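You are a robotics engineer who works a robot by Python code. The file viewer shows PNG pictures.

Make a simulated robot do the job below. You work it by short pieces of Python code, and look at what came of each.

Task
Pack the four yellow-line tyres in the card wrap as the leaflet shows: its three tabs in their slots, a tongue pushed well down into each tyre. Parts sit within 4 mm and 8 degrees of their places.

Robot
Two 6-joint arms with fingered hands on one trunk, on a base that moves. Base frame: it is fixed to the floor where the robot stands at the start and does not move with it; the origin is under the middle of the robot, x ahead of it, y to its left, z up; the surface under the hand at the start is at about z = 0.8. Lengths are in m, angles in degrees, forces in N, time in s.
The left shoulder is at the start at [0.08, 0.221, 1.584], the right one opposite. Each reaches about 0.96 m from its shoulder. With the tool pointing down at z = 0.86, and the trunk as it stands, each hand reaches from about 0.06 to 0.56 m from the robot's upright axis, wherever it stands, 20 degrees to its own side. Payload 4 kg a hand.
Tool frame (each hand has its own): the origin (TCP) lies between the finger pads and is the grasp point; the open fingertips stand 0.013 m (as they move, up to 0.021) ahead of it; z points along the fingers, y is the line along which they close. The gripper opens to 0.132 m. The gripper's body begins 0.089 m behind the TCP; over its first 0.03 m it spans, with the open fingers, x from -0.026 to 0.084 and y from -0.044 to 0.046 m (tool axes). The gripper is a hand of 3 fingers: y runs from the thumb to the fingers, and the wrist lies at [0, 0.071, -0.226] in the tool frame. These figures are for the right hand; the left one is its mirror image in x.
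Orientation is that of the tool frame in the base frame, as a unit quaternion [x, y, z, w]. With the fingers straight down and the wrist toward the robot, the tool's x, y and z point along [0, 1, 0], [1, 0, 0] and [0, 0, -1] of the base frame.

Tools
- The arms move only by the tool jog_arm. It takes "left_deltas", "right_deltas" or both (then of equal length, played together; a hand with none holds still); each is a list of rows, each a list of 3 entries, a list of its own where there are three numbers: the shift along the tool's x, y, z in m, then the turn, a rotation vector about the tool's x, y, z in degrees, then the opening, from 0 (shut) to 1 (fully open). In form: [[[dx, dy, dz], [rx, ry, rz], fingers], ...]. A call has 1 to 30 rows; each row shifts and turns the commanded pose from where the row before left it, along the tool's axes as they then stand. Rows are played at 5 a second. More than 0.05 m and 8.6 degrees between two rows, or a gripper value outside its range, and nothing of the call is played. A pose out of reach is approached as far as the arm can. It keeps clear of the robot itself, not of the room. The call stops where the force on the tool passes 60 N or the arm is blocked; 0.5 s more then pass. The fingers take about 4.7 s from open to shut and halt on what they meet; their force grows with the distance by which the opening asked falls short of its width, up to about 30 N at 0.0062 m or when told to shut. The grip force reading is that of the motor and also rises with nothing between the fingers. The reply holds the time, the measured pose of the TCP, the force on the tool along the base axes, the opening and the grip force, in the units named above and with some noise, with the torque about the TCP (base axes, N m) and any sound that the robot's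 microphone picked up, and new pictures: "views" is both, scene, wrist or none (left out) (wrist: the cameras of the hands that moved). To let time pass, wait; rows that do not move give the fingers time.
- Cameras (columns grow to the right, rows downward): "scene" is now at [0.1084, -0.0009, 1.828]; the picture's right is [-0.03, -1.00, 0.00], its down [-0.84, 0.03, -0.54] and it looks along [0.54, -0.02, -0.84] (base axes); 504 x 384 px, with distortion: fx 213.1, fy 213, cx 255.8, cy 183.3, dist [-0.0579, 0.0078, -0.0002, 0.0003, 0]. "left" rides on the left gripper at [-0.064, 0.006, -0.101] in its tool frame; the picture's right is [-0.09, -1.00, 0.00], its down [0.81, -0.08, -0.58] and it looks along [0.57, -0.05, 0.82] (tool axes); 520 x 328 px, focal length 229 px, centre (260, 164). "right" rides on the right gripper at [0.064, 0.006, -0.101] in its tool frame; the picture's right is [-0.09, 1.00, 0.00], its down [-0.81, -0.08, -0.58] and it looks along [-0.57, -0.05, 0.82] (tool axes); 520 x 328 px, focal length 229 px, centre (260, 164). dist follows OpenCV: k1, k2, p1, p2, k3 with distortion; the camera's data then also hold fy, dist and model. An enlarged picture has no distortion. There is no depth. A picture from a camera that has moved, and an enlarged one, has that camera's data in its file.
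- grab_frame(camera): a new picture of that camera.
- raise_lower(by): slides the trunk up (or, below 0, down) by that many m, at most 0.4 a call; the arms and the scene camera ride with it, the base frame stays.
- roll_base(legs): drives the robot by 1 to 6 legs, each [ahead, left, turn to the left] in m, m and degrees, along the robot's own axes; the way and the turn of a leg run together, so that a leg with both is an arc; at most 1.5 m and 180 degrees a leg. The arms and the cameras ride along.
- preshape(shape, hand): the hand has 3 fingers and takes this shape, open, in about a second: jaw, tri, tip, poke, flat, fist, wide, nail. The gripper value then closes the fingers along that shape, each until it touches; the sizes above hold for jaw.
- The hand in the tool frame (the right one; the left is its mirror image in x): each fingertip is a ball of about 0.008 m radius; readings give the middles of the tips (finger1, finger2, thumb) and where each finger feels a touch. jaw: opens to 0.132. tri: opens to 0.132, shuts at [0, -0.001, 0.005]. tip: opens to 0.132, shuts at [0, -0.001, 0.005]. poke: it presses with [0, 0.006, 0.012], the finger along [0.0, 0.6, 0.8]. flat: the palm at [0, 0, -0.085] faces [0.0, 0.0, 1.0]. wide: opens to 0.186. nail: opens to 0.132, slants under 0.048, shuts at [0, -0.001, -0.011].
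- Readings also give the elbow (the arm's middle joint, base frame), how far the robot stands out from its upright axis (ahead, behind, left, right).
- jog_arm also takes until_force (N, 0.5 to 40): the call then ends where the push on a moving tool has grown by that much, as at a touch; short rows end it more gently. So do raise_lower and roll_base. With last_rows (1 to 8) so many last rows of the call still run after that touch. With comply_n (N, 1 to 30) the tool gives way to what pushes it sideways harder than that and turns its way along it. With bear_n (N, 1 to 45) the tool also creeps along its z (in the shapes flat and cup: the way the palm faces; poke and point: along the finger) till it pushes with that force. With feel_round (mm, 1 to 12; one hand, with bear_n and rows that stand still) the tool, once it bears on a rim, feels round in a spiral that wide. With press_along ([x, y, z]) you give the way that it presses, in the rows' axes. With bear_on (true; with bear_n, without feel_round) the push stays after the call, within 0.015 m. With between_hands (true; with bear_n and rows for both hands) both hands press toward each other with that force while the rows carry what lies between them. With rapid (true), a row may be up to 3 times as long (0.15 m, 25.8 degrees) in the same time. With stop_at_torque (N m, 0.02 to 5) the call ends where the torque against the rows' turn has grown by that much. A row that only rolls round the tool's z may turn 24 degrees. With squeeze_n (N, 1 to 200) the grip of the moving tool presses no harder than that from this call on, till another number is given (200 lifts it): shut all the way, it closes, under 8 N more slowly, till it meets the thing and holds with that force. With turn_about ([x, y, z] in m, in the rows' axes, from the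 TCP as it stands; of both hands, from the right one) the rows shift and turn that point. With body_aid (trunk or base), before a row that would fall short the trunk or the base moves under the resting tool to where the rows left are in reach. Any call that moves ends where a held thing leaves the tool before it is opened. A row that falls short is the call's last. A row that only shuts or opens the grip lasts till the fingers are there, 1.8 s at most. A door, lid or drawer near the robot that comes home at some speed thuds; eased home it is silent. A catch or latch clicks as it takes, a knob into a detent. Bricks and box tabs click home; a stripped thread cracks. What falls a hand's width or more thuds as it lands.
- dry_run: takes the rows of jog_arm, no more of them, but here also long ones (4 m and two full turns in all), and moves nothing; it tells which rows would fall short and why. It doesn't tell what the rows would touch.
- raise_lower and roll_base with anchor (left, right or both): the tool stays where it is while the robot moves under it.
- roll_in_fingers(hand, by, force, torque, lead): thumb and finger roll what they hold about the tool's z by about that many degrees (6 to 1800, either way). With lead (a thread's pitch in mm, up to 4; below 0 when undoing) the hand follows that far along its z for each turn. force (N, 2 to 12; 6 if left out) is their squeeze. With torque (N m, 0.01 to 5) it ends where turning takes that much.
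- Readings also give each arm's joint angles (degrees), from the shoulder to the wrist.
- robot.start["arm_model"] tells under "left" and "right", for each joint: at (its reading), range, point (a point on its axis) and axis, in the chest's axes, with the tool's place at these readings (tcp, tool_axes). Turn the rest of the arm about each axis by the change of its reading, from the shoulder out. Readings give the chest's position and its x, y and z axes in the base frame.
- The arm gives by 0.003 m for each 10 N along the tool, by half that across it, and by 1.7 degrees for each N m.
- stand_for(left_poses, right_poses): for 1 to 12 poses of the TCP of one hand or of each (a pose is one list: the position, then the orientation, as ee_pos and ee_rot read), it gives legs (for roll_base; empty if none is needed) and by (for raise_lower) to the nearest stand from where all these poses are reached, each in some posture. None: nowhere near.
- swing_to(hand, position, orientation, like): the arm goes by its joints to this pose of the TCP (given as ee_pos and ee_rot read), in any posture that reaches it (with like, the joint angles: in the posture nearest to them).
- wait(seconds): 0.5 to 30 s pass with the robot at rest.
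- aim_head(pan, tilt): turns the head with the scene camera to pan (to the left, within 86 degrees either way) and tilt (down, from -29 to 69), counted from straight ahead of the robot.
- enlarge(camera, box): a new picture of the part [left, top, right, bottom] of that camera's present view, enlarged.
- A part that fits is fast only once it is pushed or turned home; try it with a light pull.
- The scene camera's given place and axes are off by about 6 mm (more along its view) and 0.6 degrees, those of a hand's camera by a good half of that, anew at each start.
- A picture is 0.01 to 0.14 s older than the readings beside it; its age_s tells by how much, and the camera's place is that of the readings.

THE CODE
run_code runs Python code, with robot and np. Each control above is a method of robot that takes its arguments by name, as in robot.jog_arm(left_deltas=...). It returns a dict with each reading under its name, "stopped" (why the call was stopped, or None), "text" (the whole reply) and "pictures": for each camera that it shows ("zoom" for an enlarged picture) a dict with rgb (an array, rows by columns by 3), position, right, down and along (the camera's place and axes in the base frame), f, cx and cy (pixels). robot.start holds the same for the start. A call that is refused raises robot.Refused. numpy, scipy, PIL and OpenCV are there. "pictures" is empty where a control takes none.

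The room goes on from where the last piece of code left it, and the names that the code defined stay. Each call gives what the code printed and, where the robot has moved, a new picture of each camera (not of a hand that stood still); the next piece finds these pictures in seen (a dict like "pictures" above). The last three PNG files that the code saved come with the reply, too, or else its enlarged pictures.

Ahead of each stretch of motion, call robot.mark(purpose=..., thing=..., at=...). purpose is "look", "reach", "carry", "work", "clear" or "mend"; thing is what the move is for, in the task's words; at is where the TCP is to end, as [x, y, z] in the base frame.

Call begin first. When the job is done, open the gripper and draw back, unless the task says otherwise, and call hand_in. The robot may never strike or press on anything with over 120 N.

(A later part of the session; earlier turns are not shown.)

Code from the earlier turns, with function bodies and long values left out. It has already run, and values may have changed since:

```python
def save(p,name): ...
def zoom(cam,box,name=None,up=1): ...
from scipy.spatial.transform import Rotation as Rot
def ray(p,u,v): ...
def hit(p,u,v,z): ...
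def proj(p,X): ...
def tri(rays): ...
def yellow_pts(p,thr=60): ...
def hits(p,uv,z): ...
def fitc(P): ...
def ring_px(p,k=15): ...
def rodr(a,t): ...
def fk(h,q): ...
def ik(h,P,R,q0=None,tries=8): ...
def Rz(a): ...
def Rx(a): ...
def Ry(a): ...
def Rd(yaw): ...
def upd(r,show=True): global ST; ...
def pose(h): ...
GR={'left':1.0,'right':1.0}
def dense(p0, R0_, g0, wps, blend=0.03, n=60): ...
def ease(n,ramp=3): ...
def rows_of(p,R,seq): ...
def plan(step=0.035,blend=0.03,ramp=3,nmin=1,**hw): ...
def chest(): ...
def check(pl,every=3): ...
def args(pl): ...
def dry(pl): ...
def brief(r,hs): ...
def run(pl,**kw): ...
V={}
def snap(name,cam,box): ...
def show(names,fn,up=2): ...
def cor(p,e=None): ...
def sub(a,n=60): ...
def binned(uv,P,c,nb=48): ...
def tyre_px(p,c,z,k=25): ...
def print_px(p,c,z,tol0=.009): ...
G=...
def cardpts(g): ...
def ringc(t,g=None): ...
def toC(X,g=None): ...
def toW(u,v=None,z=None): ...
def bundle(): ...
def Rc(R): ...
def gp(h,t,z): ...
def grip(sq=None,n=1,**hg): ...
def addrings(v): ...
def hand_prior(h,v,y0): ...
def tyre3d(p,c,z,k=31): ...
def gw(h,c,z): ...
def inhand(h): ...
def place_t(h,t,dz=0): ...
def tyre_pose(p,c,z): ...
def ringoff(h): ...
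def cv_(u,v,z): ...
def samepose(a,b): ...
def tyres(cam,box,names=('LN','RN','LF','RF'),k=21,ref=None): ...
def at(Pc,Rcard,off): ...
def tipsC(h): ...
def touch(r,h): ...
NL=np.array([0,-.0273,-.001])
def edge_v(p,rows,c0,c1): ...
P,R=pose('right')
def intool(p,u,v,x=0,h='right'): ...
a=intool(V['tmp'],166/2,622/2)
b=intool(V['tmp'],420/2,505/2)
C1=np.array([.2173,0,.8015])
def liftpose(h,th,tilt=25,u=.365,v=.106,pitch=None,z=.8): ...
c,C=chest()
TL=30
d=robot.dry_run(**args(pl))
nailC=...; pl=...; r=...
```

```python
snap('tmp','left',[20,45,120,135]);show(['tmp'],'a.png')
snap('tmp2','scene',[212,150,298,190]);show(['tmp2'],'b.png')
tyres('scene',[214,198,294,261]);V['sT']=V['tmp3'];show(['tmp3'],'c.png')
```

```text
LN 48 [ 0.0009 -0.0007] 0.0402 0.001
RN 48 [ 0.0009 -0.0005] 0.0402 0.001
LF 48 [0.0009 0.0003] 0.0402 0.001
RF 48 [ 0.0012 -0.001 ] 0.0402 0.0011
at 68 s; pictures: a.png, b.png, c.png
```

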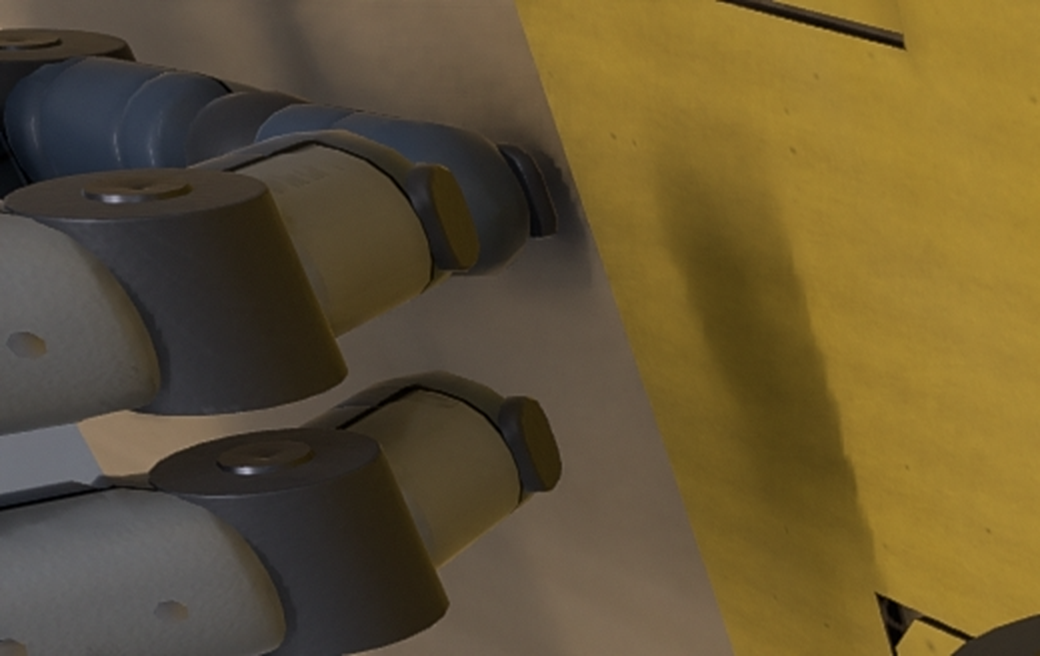

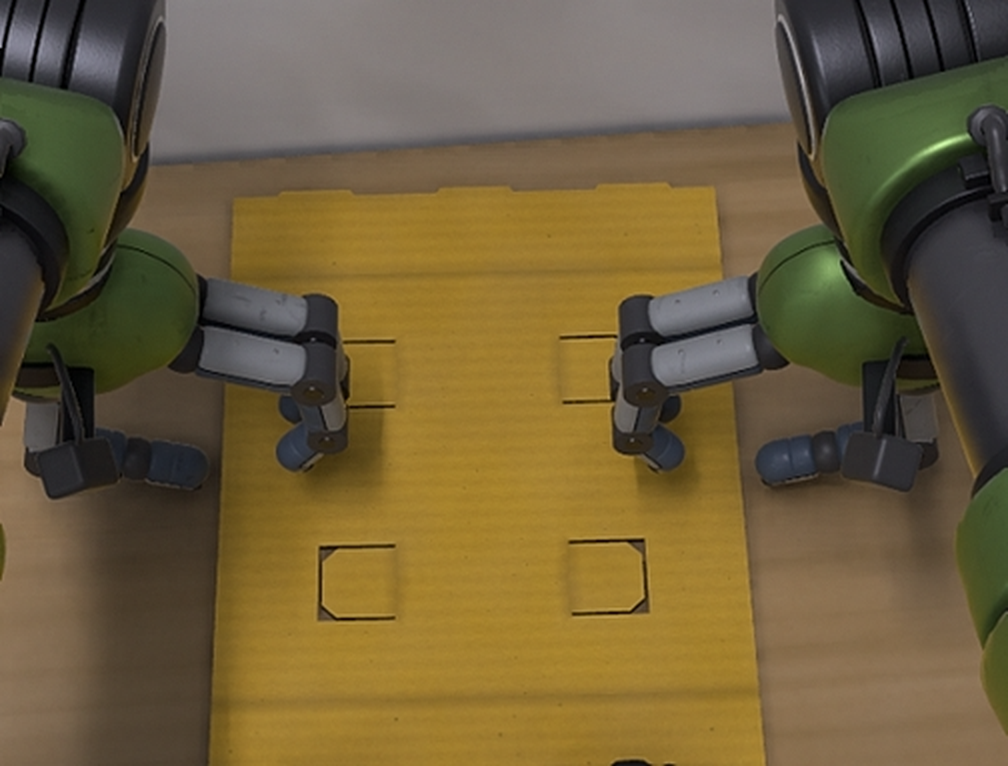

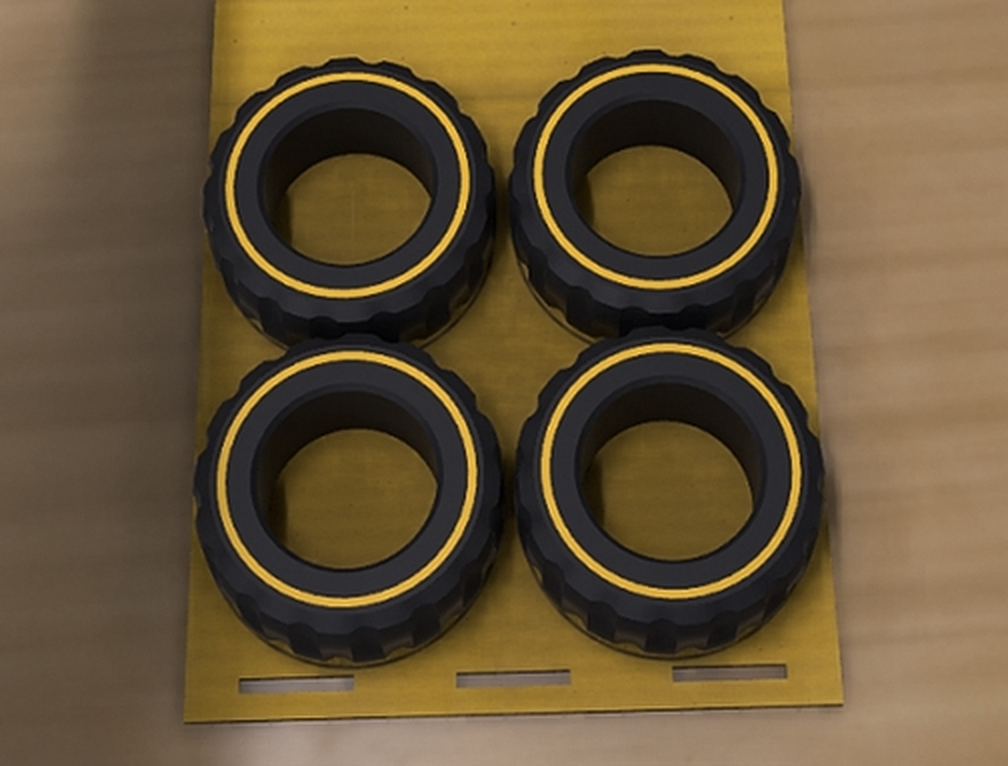

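```python
robot.mark(purpose='work',thing="the card wrap's lid, thumb nails to its edges",at=liftpose('right',0,TL)[0].tolist())
pl=plan(step=.002,ramp=1,blend=.001,left=[at([.365,.112,.801],Rx(-TL)@Rd(-90),NL),at([.365,.1075,.801],Rx(-TL)@Rd(-90),NL)],right=[at([.365,-.112,.801],Rx(TL)@Rd(90),NL),at([.365,-.1075,.801],Rx(TL)@Rd(90),NL)])
for h in pl: pl[h]+=[pl[h][-1]]*2
r=run(pl,bear_n=2,press_along=[0,-.5,.866]);print(nailC('left'),nailC('right'),r['left_fingertips'],r['right_fingertips'])
snap('tmp','left',[20,45,120,135]);show(['tmp'],'a.png')
snap('tmp2','right',[400,45,500,135]);show(['tmp2'],'b.png')
```

```text
left pos [0.9694 0.0092 0.8124] F [0.7, 0.4, 1.5] T [0.06, -0.02, 0.0] gap 0.0369 gf 0.0 q [-9.3, 39.0, 0.0, 42.0, -10.6, -82.5, -79.7]
right pos [ 0.9229 -0.1497  0.8126] F [0.5, 0.1, 3.5] T [-0.08, -0.01, 0.01] gap 0.0374 gf 0.1 q [-7.7, 37.1, 0.0, 45.3, -10.0, -83.5, -80.5]
  > left_mean force: [0.69, 1.0, 2.18]
  > left_touch: [-, -, [-0.0008, -0.0261, -0.0019]]
  > right_mean force: [0.15, -0.63, 2.74]
  > right_touch: [-, -, [0.0023, -0.0279, -0.0032]]
  > left joints allow a turn about the tool's z of: [80.0, -20.0]
  > right joints allow a turn about the tool's z of: [20.0, -80.0]
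[0.3655 0.1075 0.7999] [ 0.3646 -0.1064  0.7998] [[-0.0119, 0.0262, -0.0111], [0.0123, 0.0253, -0.0111], [0.0001, -0.0263, -0.0122]] [[0.0124, 0.0269, -0.0105], [-0.0117, 0.0268, -0.0114], [0.0005, -0.0267, -0.0125]]
at 70 s; pictures: scene, right, left, a.png, b.png
```

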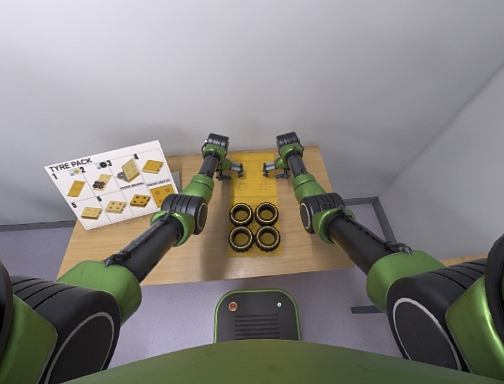

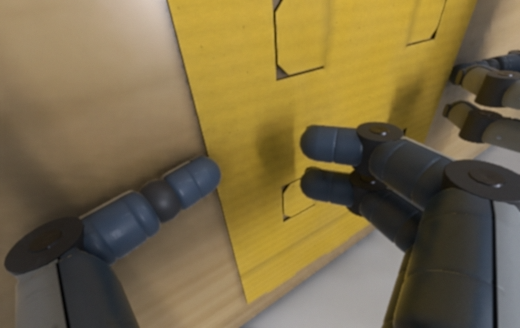

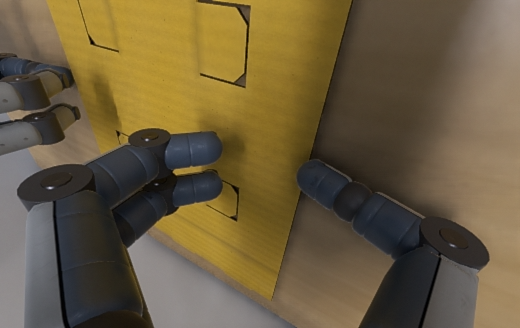

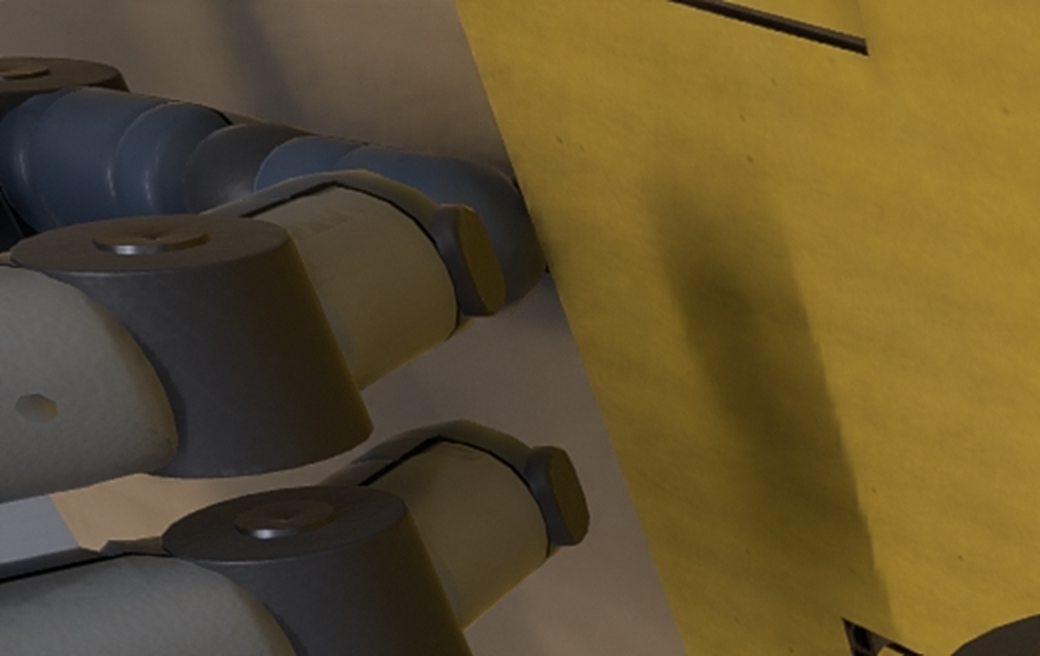

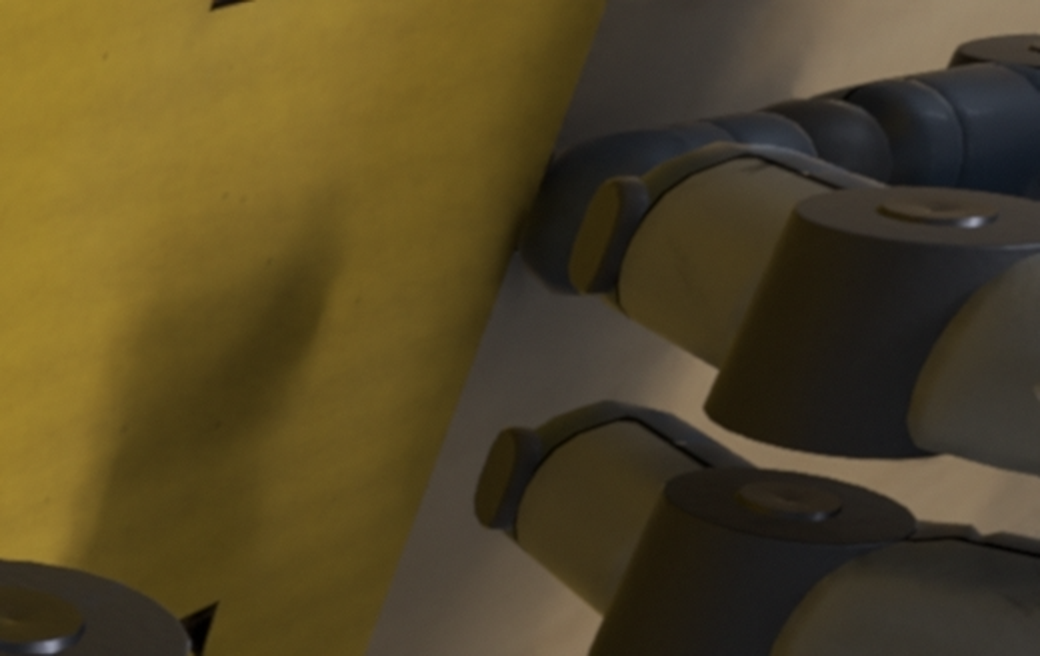

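```python
def rel(h,steps):
    P,R=pose(h);out=[]
    for s in steps:
        P=P+cv_(*s);out.append((P,R,GR[h]))
    return out
def FC(r,h):
    return np.array(r.get(h+'_mean force') or r[h+'_contact_force'])@Rz(G['hd'])
Z=(0,0,0)
pl=dict(left=rel('left',[(0,-.001,0)]*2+[Z]*3),right=rel('right',[(0,.001,0)]*2+[Z]*3))
r=run(pl,bear_n=2,press_along=[0,-.5,.866]);print(nailC('left'),nailC('right'),FC(r,'left'),FC(r,'right'),r['left_fingertips'][2],r['right_fingertips'][2])
snap('tmp','left',[20,45,120,135]);show(['tmp'],'a.png')
```

```text
left pos [0.9699 0.0079 0.812 ] F [-0.1, 3.4, 2.9] T [0.09, -0.04, -0.01] gap 0.037 gf 0.1 q [-9.5, 39.0, 0.0, 42.3, -10.7, -82.8, -79.4]
right pos [ 0.9246 -0.1493  0.8124] F [0.4, -1.7, 1.7] T [-0.08, 0.01, 0.0] gap 0.0382 gf 0.1 q [-7.9, 37.1, 0.0, 45.6, -10.2, -83.9, -80.3]
  > left_mean force: [0.06, 2.78, 2.86]
  > left_touch: [-, -, [0.0004, -0.026, -0.0027]]
  > right_mean force: [-0.15, -1.75, 3.72]
  > right_touch: [-, -, [0.001, -0.0274, -0.0019]]
  > left joints allow a turn about the tool's z of: [80.0, -20.0]
  > right joints allow a turn about the tool's z of: [20.0, -80.0]
[0.3663 0.1064 0.7995] [ 0.3661 -0.1056  0.7997] [-0.7033  2.6902  2.86  ] [ 0.3348 -1.7242  3.72  ] [-0.0006, -0.0267, -0.0109] [-0.0003, -0.03, -0.012]
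at 72 s; pictures: scene, a.png
```

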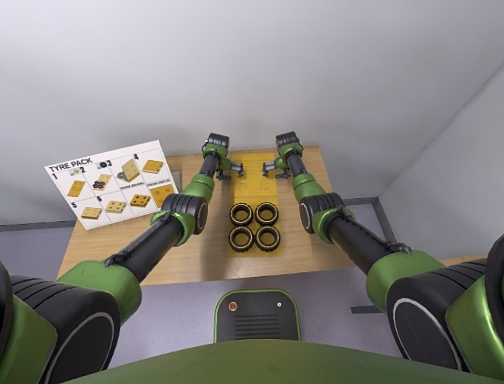

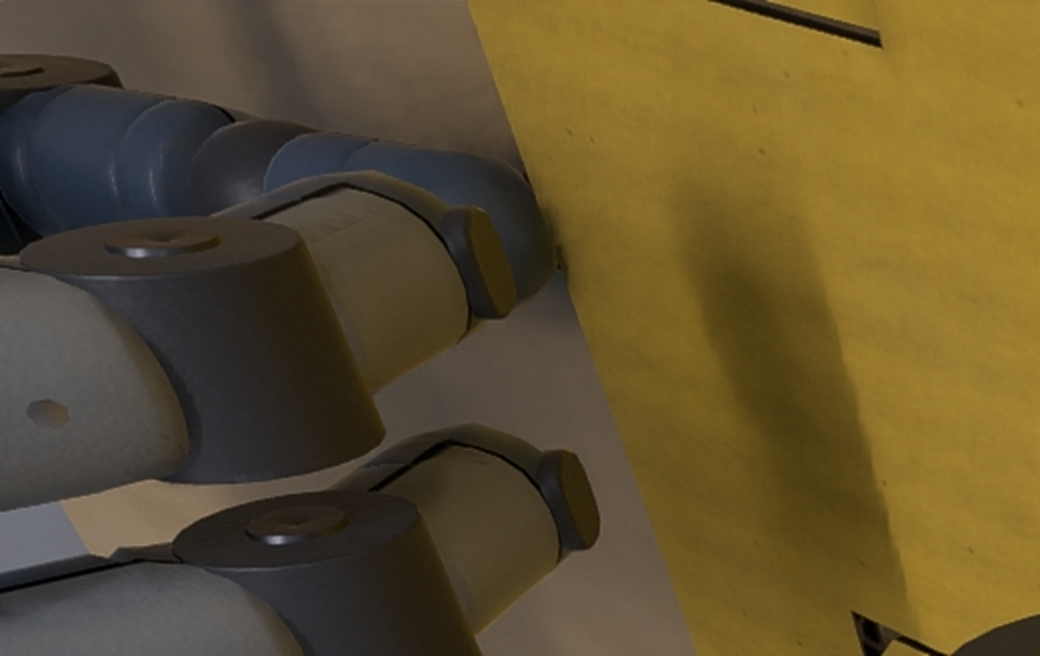

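```python
pl=dict(left=rel('left',[(0,-.001,0)]*2+[Z]*2),right=rel('right',[(0,.001,0)]*2+[Z]*2))
r=run(pl,bear_n=2,press_along=[0,-.5,.866]);print(nailC('left'),nailC('right'),FC(r,'left'),FC(r,'right'))
def arc(h,ths,c=None):
    c=toW(C1 if c is None else c);P,R=pose(h);out=[]
    for t in ths:
        M=Rz(G['hd'])@Ry(-t)@Rz(G['hd']).T;out.append((c+M@(P-c),M@R,GR[h]))
    return out
def mid():
    P,R=pose('right');return [float(x) for x in R.T@(pose('left')[0]-P)/2]
robot.mark(purpose='work',thing="fold the card wrap's back wall up",at=liftpose('right',70,TL)[0].tolist())
ths=[.4,1,2,3,4,5,6,6,6]
pl={h:arc(h,ths) for h in('left','right')}
r=run(pl,bear_n=5,between_hands=True,turn_about=mid());print(nailC('left'),nailC('right'),FC(r,'left'),FC(r,'right'))
snap('tmp','left',[20,45,120,135]);show(['tmp'],'a.png')
snap('tmp2','right',[400,45,500,135]);show(['tmp2'],'b.png')
```

```text
left pos [0.9683 0.0065 0.815 ] F [2.2, 4.8, 0.9] T [0.1, -0.01, -0.02] gap 0.0379 gf 0.0 q [-9.5, 38.9, 0.0, 42.5, -10.8, -83.0, -79.4]
right pos [ 0.9245 -0.1489  0.8137] F [-2.3, -4.4, 1.5] T [-0.08, 0.02, -0.01] gap 0.0386 gf 0.0 q [-8.0, 37.2, 0.0, 45.4, -10.3, -84.0, -80.1]
  > left_mean force: [1.4, 5.43, 2.56]
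  > left_touch: [-, -, [-0.0015, -0.0277, -0.0009]]
  > right_mean force: [-1.36, -4.79, 2.42]
  > right_touch: [-, -, [0.0006, -0.0266, -0.0031]]
  > left joints allow a turn about the tool's z of: [80.0, -20.0]
  > right joints allow a turn about the tool's z of: [20.0, -80.0]
[0.3652 0.1047 0.8026] [ 0.3658 -0.1053  0.801 ] [-0.1399  5.6058  2.56  ] [ 0.0032 -4.9793  2.42  ]
left pos [0.9653 0.0084 0.8274] F [2.2, 5.6, -0.1] T [0.07, -0.01, -0.02] gap 0.0367 gf 0.0 q [-9.7, 31.6, 0.0, 57.4, -11.1, -84.4, -79.3]
right pos [ 0.9222 -0.1483  0.8272] F [-1.5, -5.7, 0.6] T [-0.06, 0.03, -0.01] gap 0.0376 gf 0.1 q [-8.2, 30.6, 0.0, 59.0, -11.0, -85.1, -79.9]
  > left_mean force: [2.42, 5.57, -0.92]
  > left_touch: [-, -, [-0.003, -0.0267, -0.0022]]
  > right_mean force: [-2.12, -5.35, -0.18]
  > right_touch: [-, -, [0.0015, -0.0273, -0.0022]]
  > left joints allow a turn about the tool's z of: [80.0, -50.0]
  > right joints allow a turn about the tool's z of: [60.0, -80.0]
[0.363  0.1056 0.8148] [ 0.3647 -0.1053  0.8145] [ 0.8028  6.0197 -0.92  ] [-0.5745 -5.726  -0.18  ]
at 76 s; pictures: scene, right, left, a.png, b.png
```

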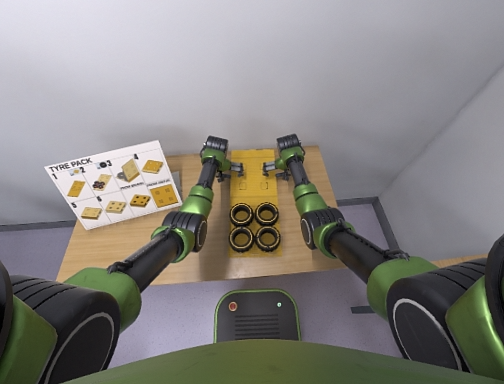

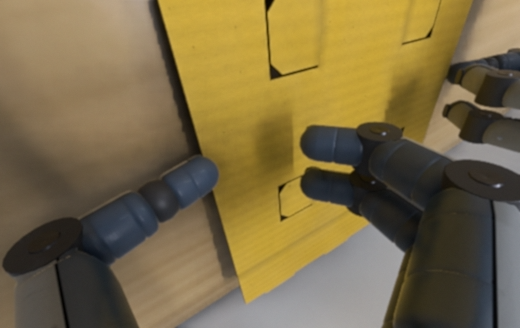

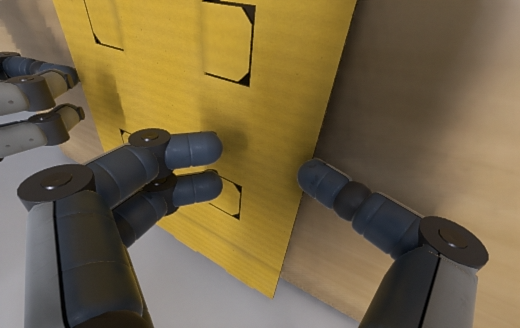

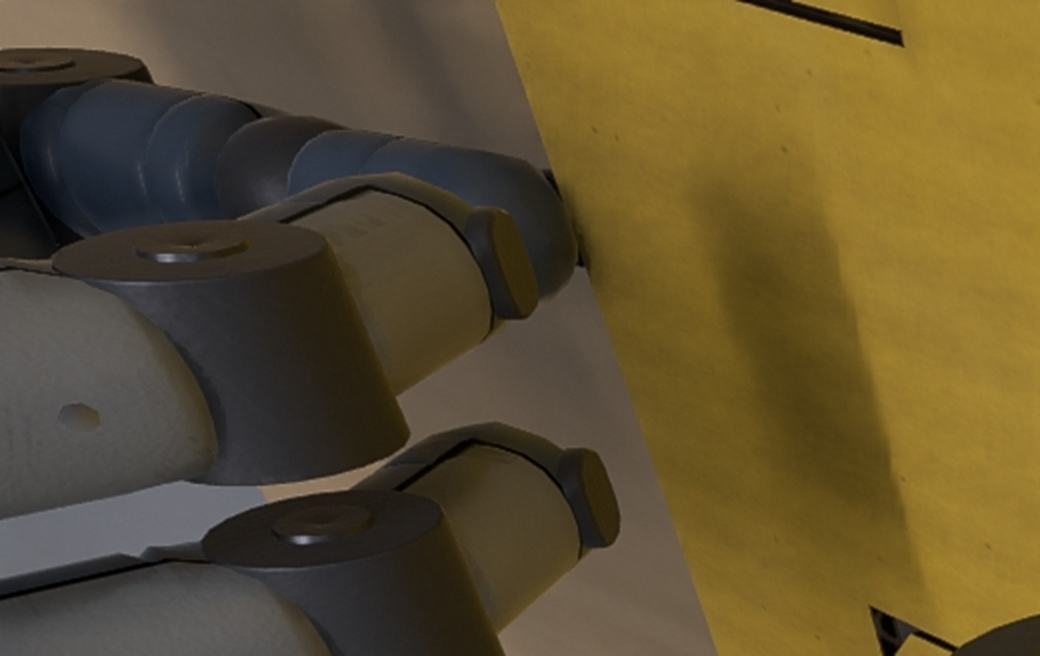

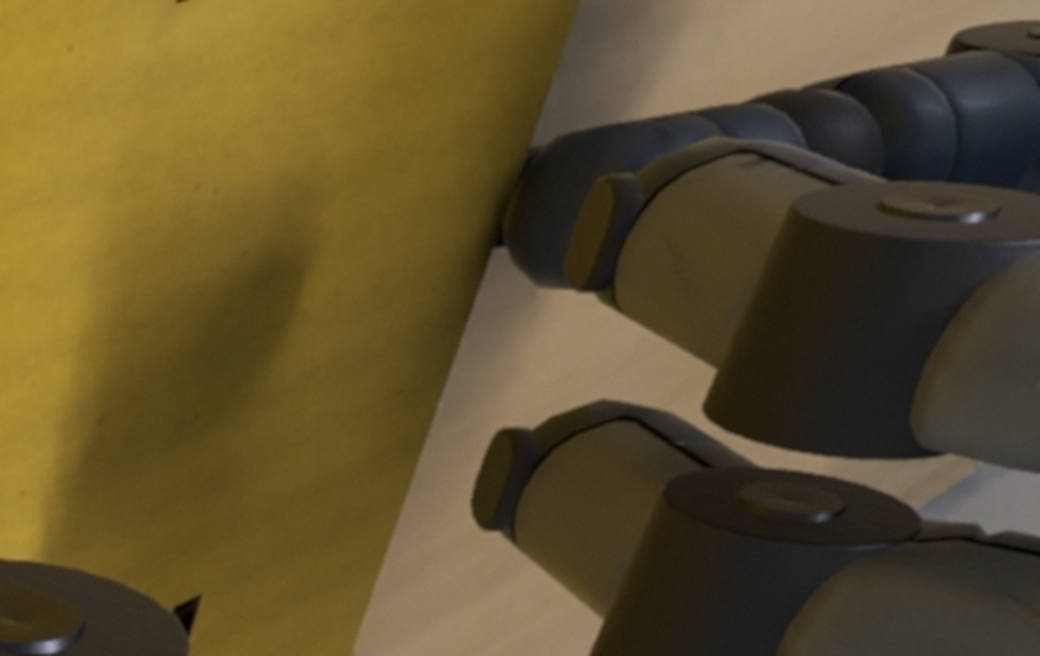

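```python
def basecheck(box=[214,198,294,261]):
    p=snap('tmp3','scene',box)
    for t in('LN','RN','LF','RF'):
        o=tyre_px(p,toW(*ringc(t),0),G['zt']+.003,21)
        if o:print(t,len(o[0]),toC(np.r_[o[1],0])[:2]-ringc(t),round(o[2],5))
basecheck()
ths=[1,3,5.5,8,10.5,13,15.5,17.5,19,19,19]
pl={h:arc(h,ths) for h in('left','right')}
r=run(pl,bear_n=5,between_hands=True,turn_about=mid());print(nailC('left'),nailC('right'),FC(r,'left'),FC(r,'right'))
basecheck([206,185,302,261]);show(['tmp3'],'c.png')
snap('tmp','left',[20,45,120,135]);snap('tmp2','right',[400,45,500,135]);show(['tmp','tmp2'],'b.png',1)
```

```text
LN 48 [ 0.0003 -0.0017] 0.04023
RN 48 [ 0.     -0.0015] 0.04023
LF 48 [ 0.0003 -0.001 ] 0.04024
RF 48 [ 0.0005 -0.0023] 0.04024
left pos [0.9507 0.0126 0.8742] F [0.5, 3.7, -1.5] T [0.06, 0.01, 0.02] gap 0.0366 gf 0.1 q [-11.3, 16.0, 0.0, 85.4, -14.8, -78.7, -77.0]
right pos [ 0.9054 -0.1436  0.8734] F [-0.7, -4.4, -0.7] T [-0.04, -0.01, -0.03] gap 0.038 gf 0.1 q [-10.1, 15.2, 0.0, 86.7, -15.2, -79.4, -76.9]
  > left_mean force: [1.05, 4.36, -0.2]
  > left_touch: [-, -, [-0.0011, -0.027, -0.0018]]
  > right_mean force: [-1.24, -4.31, -0.63]
  > right_touch: [-, -, [0.0006, -0.0277, -0.0015]]
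  > left joints allow a turn about the tool's z of: [80.0, -270.0]
  > right joints allow a turn about the tool's z of: [270.0, -80.0]
[0.352  0.1055 0.8626] [ 0.3512 -0.1055  0.8619] [-0.1836  4.4809 -0.2   ] [-0.0128 -4.4848 -0.63  ]
LN 48 [-0.0084 -0.0017] 0.04124
RN 29 [-0.0082 -0.0013] 0.04172
LF 48 [-0.0044 -0.0003] 0.04173
RF 48 [-0.0042 -0.0033] 0.04177
at 78 s; pictures: scene, right, left, c.png, b.png
```

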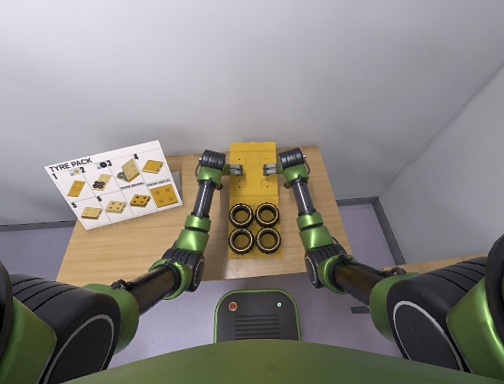

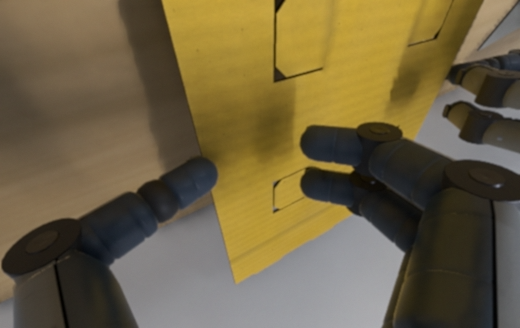

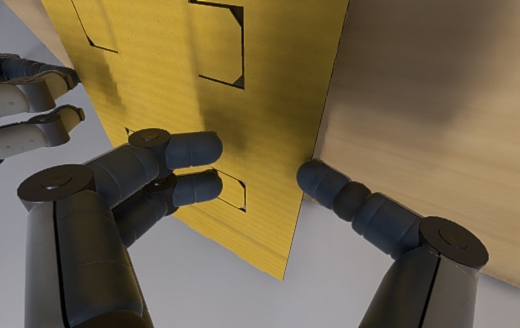

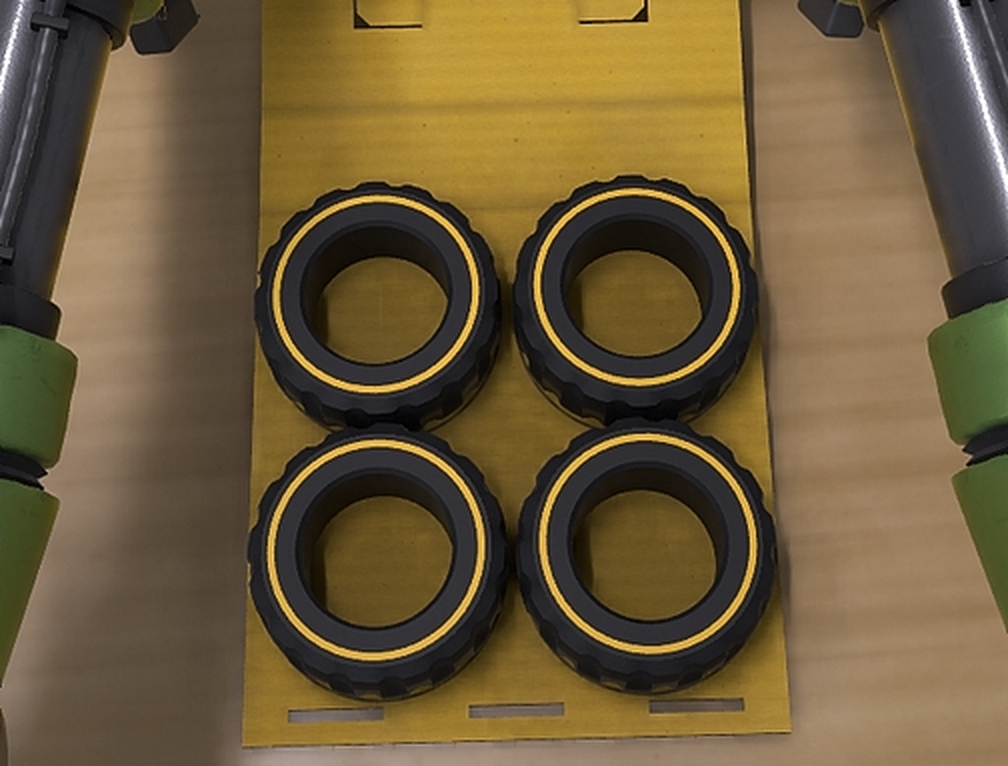

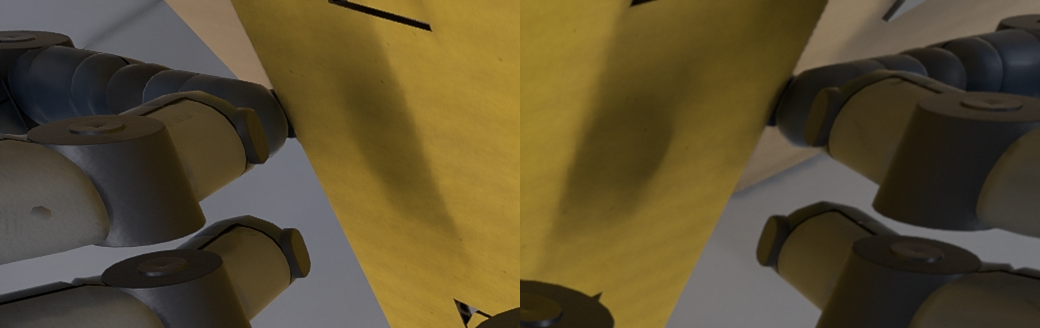

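```python
robot.mark(purpose='mend',thing='lay the tilted card wrap flat again',at=liftpose('right',0,TL)[0].tolist())
ths=-np.array([1,3,6,9,12,15,18,20.5,22.5,23.8,24.6,24.6])
pl={h:arc(h,ths) for h in('left','right')}
print([toC(pl[h][-1][0]+pl[h][-1][1]@NL) for h in pl])
r=run(pl,bear_n=5,between_hands=True,turn_about=mid());print(nailC('left'),nailC('right'),FC(r,'left'),FC(r,'right'))
basecheck();show(['tmp3'],'c.png')
```

```text
[array([0.3652, 0.1055, 0.801 ]), array([ 0.3642, -0.1055,  0.8007])]
left pos [0.9682 0.0084 0.8121] F [3.1, 5.1, 0.0] T [0.05, -0.02, -0.02] gap 0.0361 gf 0.0 q [-9.3, 37.5, 0.0, 45.1, -10.5, -83.2, -79.6]
right pos [ 0.9226 -0.1492  0.814 ] F [-1.9, -5.8, 0.6] T [-0.03, 0.0, 0.0] gap 0.0362 gf 0.0 q [-7.9, 36.7, 0.0, 46.6, -10.3, -84.4, -80.2]
  > left_touch: [-, -, [-0.002, -0.0271, -0.001]]
  > right_touch: [-, -, [-0.0004, -0.0271, -0.0008]]
  > left joints allow a turn about the tool's z of: [80.0, -20.0]
  > right joints allow a turn about the tool's z of: [20.0, -80.0]
[0.3646 0.1063 0.7994] [ 0.3641 -0.1061  0.8014] [1.5855 5.7538 0.    ] [-0.2397 -6.0986  0.6   ]
LN 48 [ 0.0006 -0.0012] 0.04022
RN 48 [ 0.0004 -0.0011] 0.04022
LF 48 [ 0.0005 -0.0005] 0.04024
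RF 48 [ 0.0007 -0.0017] 0.04024
at 81 s; pictures: scene, right, left, c.png
```

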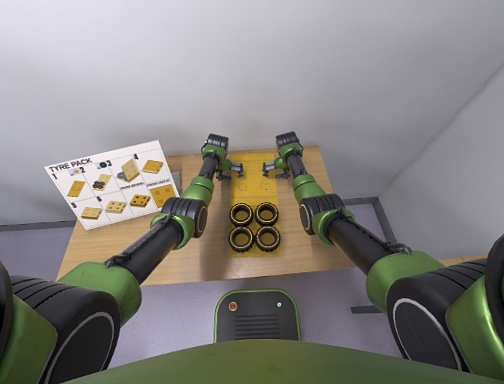

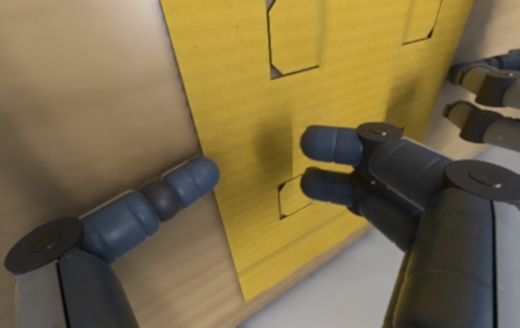

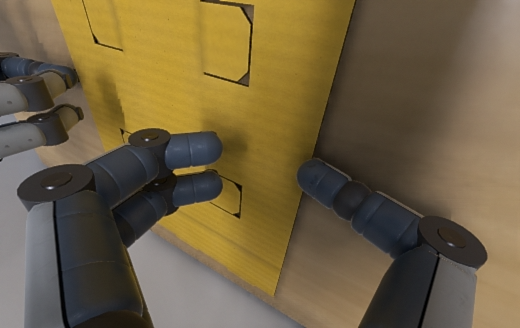

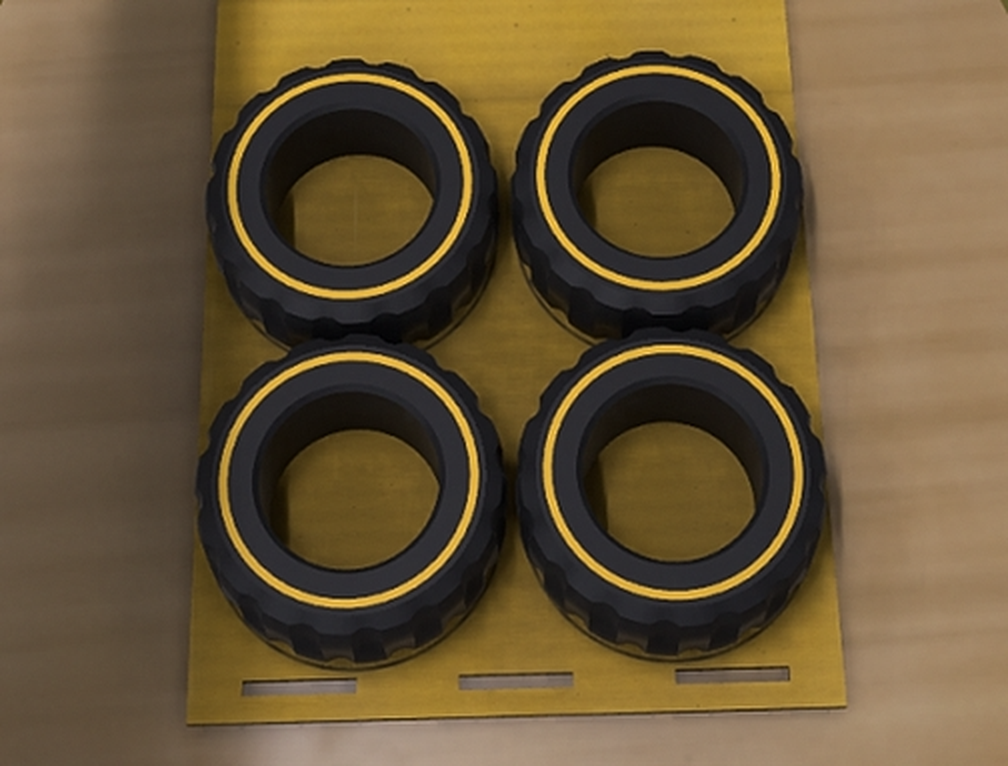

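```python
HP=toW(.242,.021,.823)
pl=plan(step=.012,blend=.012,left=[(pose('left')[0]+cv_(0,.006,0),),(pose('left')[0]+cv_(-.01,.004,.03),None,1.0),(HP+[0,0,.045],Rc(Rd(-90))),(HP,)])
n=len(pl['left']);print(n)
f,L=dense(*pose('right'),.28,[(pose('right')[0]+cv_(0,-.005,.001),),at([.395,-.112,.803],Rx(TL+1)@Rd(90),NL)],.002)
pl['right']=[f(t) for t in np.r_[.1,.2,.4,.6,.8,.93,np.ones(n-6)]]
check(pl,30)
d=robot.dry_run(**args(pl));print(d['text'])
if 'every row' in d['text']:
    robot.mark(purpose='reach',thing='the card wrap, to hold it down',at=HP.tolist())
    r=run(pl);print(tipsC('left'),nailC('right'))
```

```text
22
left 0 [0.9691 0.0119 0.8123] [ -9.  39.  42. -10. -82. -80.] 0.0
left 21 [ 0.8335 -0.0168  0.823 ] [ -30.   26.   64.  -36. -109.  -67.] 0.0
right 0 [ 0.9217 -0.1526  0.8147] [ -8.  37.  45. -10. -83. -80.] 0.0
right 21 [ 0.9508 -0.1636  0.8162] [ -7.  50.  21.  -9. -73. -80.] 0.0
every row is in reach
left fingertips at the last pose, as now bent (base frame): [[0.813, -0.039, 0.837], [0.836, -0.046, 0.837], [0.84, 0.008, 0.837]]
right fingertips at the last pose, as now bent (base frame): [[0.946, -0.141, 0.84], [0.969, -0.148, 0.84], [0.945, -0.189, 0.812]]
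left pos [ 0.832  -0.0169  0.8243] F [0.3, -0.2, 0.8] T [0.0, -0.01, -0.02] gap 0.132 gf 0.2 q [-30.8, 25.8, 0.0, 65.7, -36.2, -109.9, -67.3]
right pos [ 0.9526 -0.1609  0.8174] F [-0.4, 0.7, -0.3] T [0.01, 0.03, 0.01] gap 0.0381 gf 0.0 q [-6.5, 47.4, 0.0, 26.8, -8.9, -75.2, -80.4]
  > left joints allow a turn about the tool's z of: [100.0, -10.0]
  > right joints allow a turn about the tool's z of: [0.0, -80.0]
[[ 0.2278 -0.0542  0.8192]
 [ 0.2522 -0.0538  0.8186]
 [ 0.2403  0.0957  0.8205]] [ 0.3961 -0.1088  0.804 ]
at 87 s; pictures: scene, right, left
```

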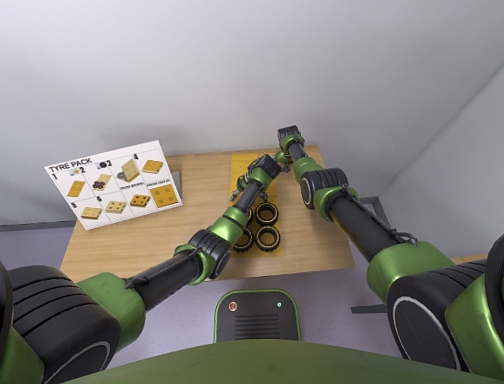

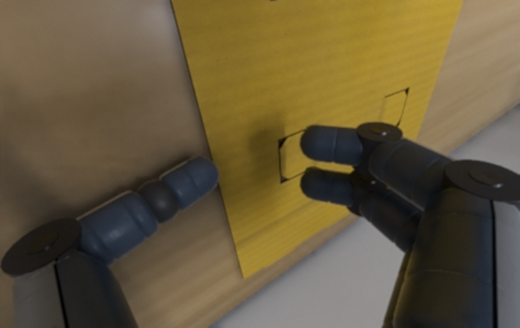

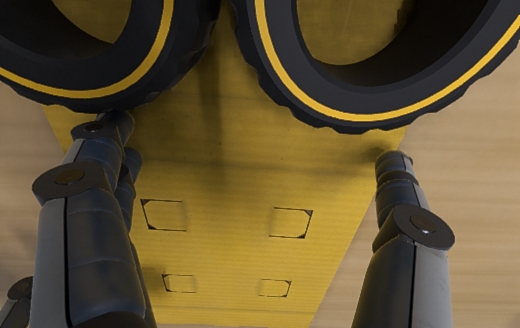

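```python
robot.mark(purpose='work',thing='hold the card wrap down',at=toW(.243,.021,.816).tolist())
pl=dict(left=rel('left',[(.0015,0,-.003),(.0015,0,-.003),(0,0,-.002)]+[Z]*5))
r=run(pl,bear_n=18,bear_on=True);print(tipsC('left'),r['left_fingertips'])
pl=dict(right=rel('right',[(0,0,-.002),(0,0,-.002),Z,(0,.0015,0),(0,.0015,0),(0,.001,0),(0,.001,0),Z,Z]))
r=run(pl,bear_n=2,press_along=[0,-.5,.866]);print(nailC('right'),FC(r,'left'),FC(r,'right'))
snap('tmp','right',[120,70,330,203]);show(['tmp'],'a.png');print(edge_v(V['tmp'],[10,100,320],100,400))
```

```text
left pos [ 0.835  -0.019   0.8135] F [-4.9, 3.0, 17.5] T [-0.11, 0.09, -0.01] gap 0.1317 gf 0.0 q [-30.5, 26.8, 0.0, 61.8, -35.6, -107.4, -65.9]
  > left_mean force: [-5.4, 2.94, 19.5]
  > left_still pressing with: 18
  > left_touch: [[-0.0104, 0.0752, 0.0112], [0.0122, 0.0758, 0.0106], [-0.0006, -0.0759, 0.0096]]
  > right_mean force: [-0.1, -0.03, -0.04]
  > left joints allow a turn about the tool's z of: [100.0, -20.0]
[[ 0.2319 -0.0545  0.8083]
 [ 0.2555 -0.0553  0.8084]
 [ 0.2443  0.0957  0.8092]] [[-0.0117, 0.0739, 0.0056], [0.0119, 0.0745, 0.0054], [-0.0002, -0.0764, 0.0039]]
right pos [ 0.9517 -0.1568  0.8129] F [-2.0, -1.8, 3.3] T [-0.12, 0.04, -0.05] gap 0.0375 gf 0.0 q [-7.0, 50.8, 0.0, 19.1, -9.4, -71.2, -79.0]
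  > left_mean force: [-3.81, 3.13, 17.68]
  > left_still pressing with: 18
  > left_touch: [[-0.0117, 0.0741, 0.0112], [0.0121, 0.0745, 0.0106], [-0.0003, -0.0754, 0.0114]]
  > right_mean force: [-1.52, -2.27, 3.77]
  > right_touch: [-, -, [0.0002, -0.0279, -0.0024]]
  > right joints allow a turn about the tool's z of: [0.0, -80.0]
[ 0.3941 -0.1051  0.7996] [-4.5213  1.9675 17.68  ] [-0.8406 -2.5994  3.77  ]
[[ 0.3509 -0.1086]
 [ 0.3656 -0.1086]
 [ 0.4175 -0.1084]]
at 92 s; pictures: scene, right, left, a.png
```

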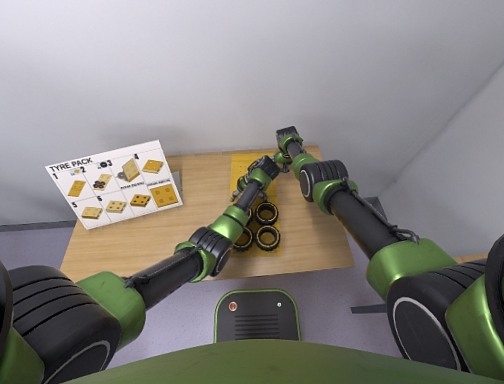

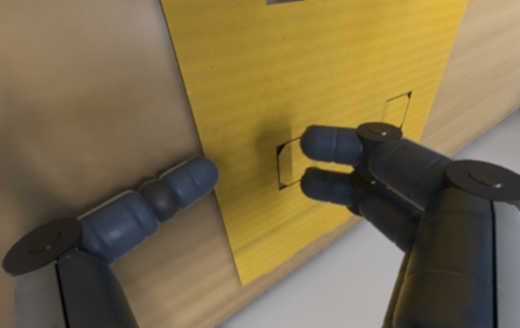

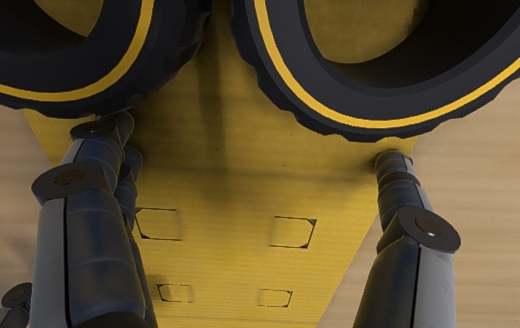

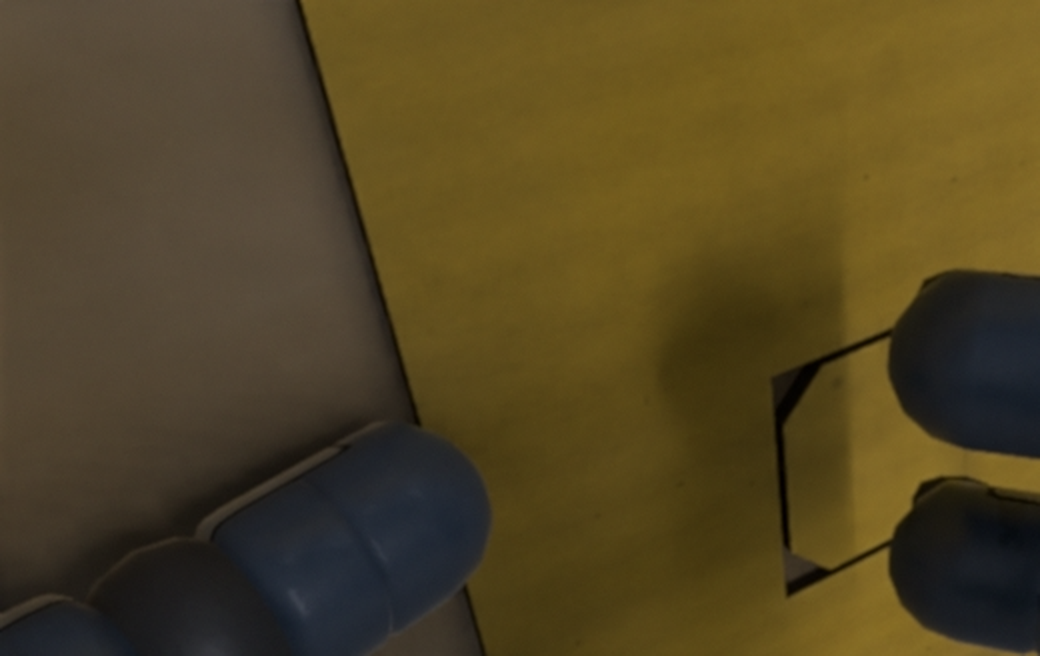

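```python
C2=np.array([.2627,0,.8015])
def arcp(h,ths,c,off,k=1):
    P,R=pose(h);n=toC(P+R@off);out=[]
    for t in ths:
        R1=Rz(G['hd'])@Ry(-t*k)@Rz(G['hd']).T@R;out.append((toW(c+Ry(-t)@(n-c))-R1@off,R1,GR[h]))
    return out
def along(h,d): return [float(x) for x in pose(h)[1].T@cv_(*d)]
robot.mark(purpose='work',thing="raise the card wrap's lid off the table",at=toW(.38,-.08,.87).tolist())
pl=dict(right=arcp('right',[0,0,0,0,.4,1,2,3.2,4.5,6,7,8,8,8,8],C2,NL,.7))
r=run(pl,bear_n=6,press_along=along('right',(0,1,0)));print(nailC('right'),FC(r,'left'),FC(r,'right'))
snap('tmp','right',[120,70,330,203]);show(['tmp'],'a.png')
```

```text
right pos [ 0.9509 -0.1525  0.8304] F [-0.8, -5.7, -1.1] T [-0.06, 0.02, 0.08] gap 0.0372 gf 0.0 q [-7.7, 38.0, 0.0, 46.5, -9.9, -80.1, -79.8]
  > left_mean force: [-2.09, 4.59, 18.66]
  > left_still pressing with: 18
  > left_touch: [[-0.0123, 0.0738, 0.0102], [0.0121, 0.0759, 0.0113], [0.0, -0.075, 0.0107]]
  > right_mean force: [-0.41, -5.62, -0.62]
  > right_touch: [-, -, [0.0029, -0.0275, -0.002]]
  > right joints allow a turn about the tool's z of: [30.0, -80.0]
[ 0.3934 -0.1013  0.8173] [-3.2666  3.8426 18.66  ] [ 1.1441 -5.5176 -0.62  ]
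at 95 s; pictures: scene, right, a.png
```

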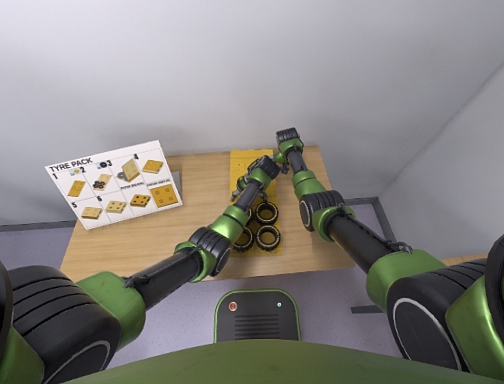

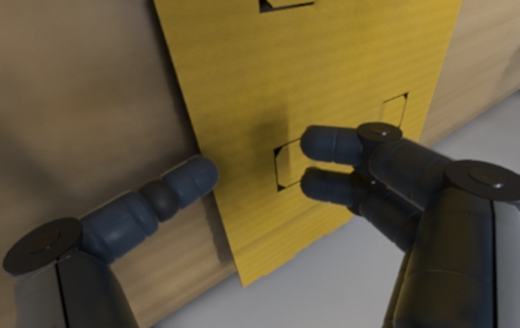

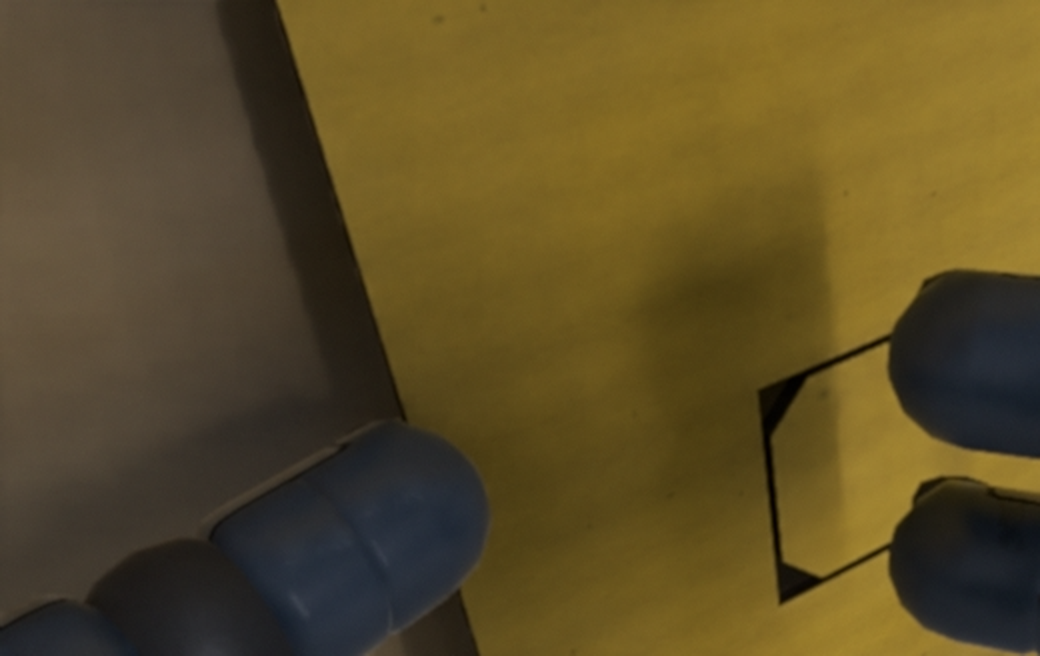

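```python
pl=dict(right=arcp('right',[1,3,6,9,12,15,18,20.5,22,22,22,22],C2,NL,.6))
d=robot.dry_run(**args(pl));print(d['text'])
if 'every row' in d['text']:
    r=run(pl,bear_n=5,press_along=along('right',(-.03,1,0)));print(nailC('right'),FC(r,'left'),FC(r,'right'))
    snap('tmp','right',[120,70,330,203]);show(['tmp'],'a.png');snap('tmp2','scene',[190,120,330,265]);show(['tmp2'],'b.png')
    save(robot.grab_frame(camera='left')['pictures']['left'],'c.png')
```

```text
every row is in reach
right fingertips at the last pose, as now bent (base frame): [[0.922, -0.125, 0.895], [0.943, -0.131, 0.902], [0.928, -0.177, 0.872]]
right pos [ 0.9366 -0.1342  0.8773] F [-0.2, 0.5, 0.5] T [-0.02, -0.02, 0.0] gap 0.037 gf 0.0 q [-10.1, 23.9, 0.0, 75.6, -12.1, -82.6, -77.8]
  > left_mean force: [-1.1, 2.94, 17.51]
  > left_still pressing with: 18
  > left_touch: [[-0.0123, 0.0746, 0.0107], [0.0126, 0.0762, 0.0108], [-0.0006, -0.0747, 0.0112]]
  > right_mean force: [-0.14, -0.06, 0.08]
  > right joints allow a turn about the tool's z of: [260.0, -80.0]
[ 0.3776 -0.0875  0.8647] [-1.8628  2.5266 17.51  ] [-0.1182 -0.096   0.08  ]
at 98 s; pictures: scene, right, a.png, b.png, c.png
```

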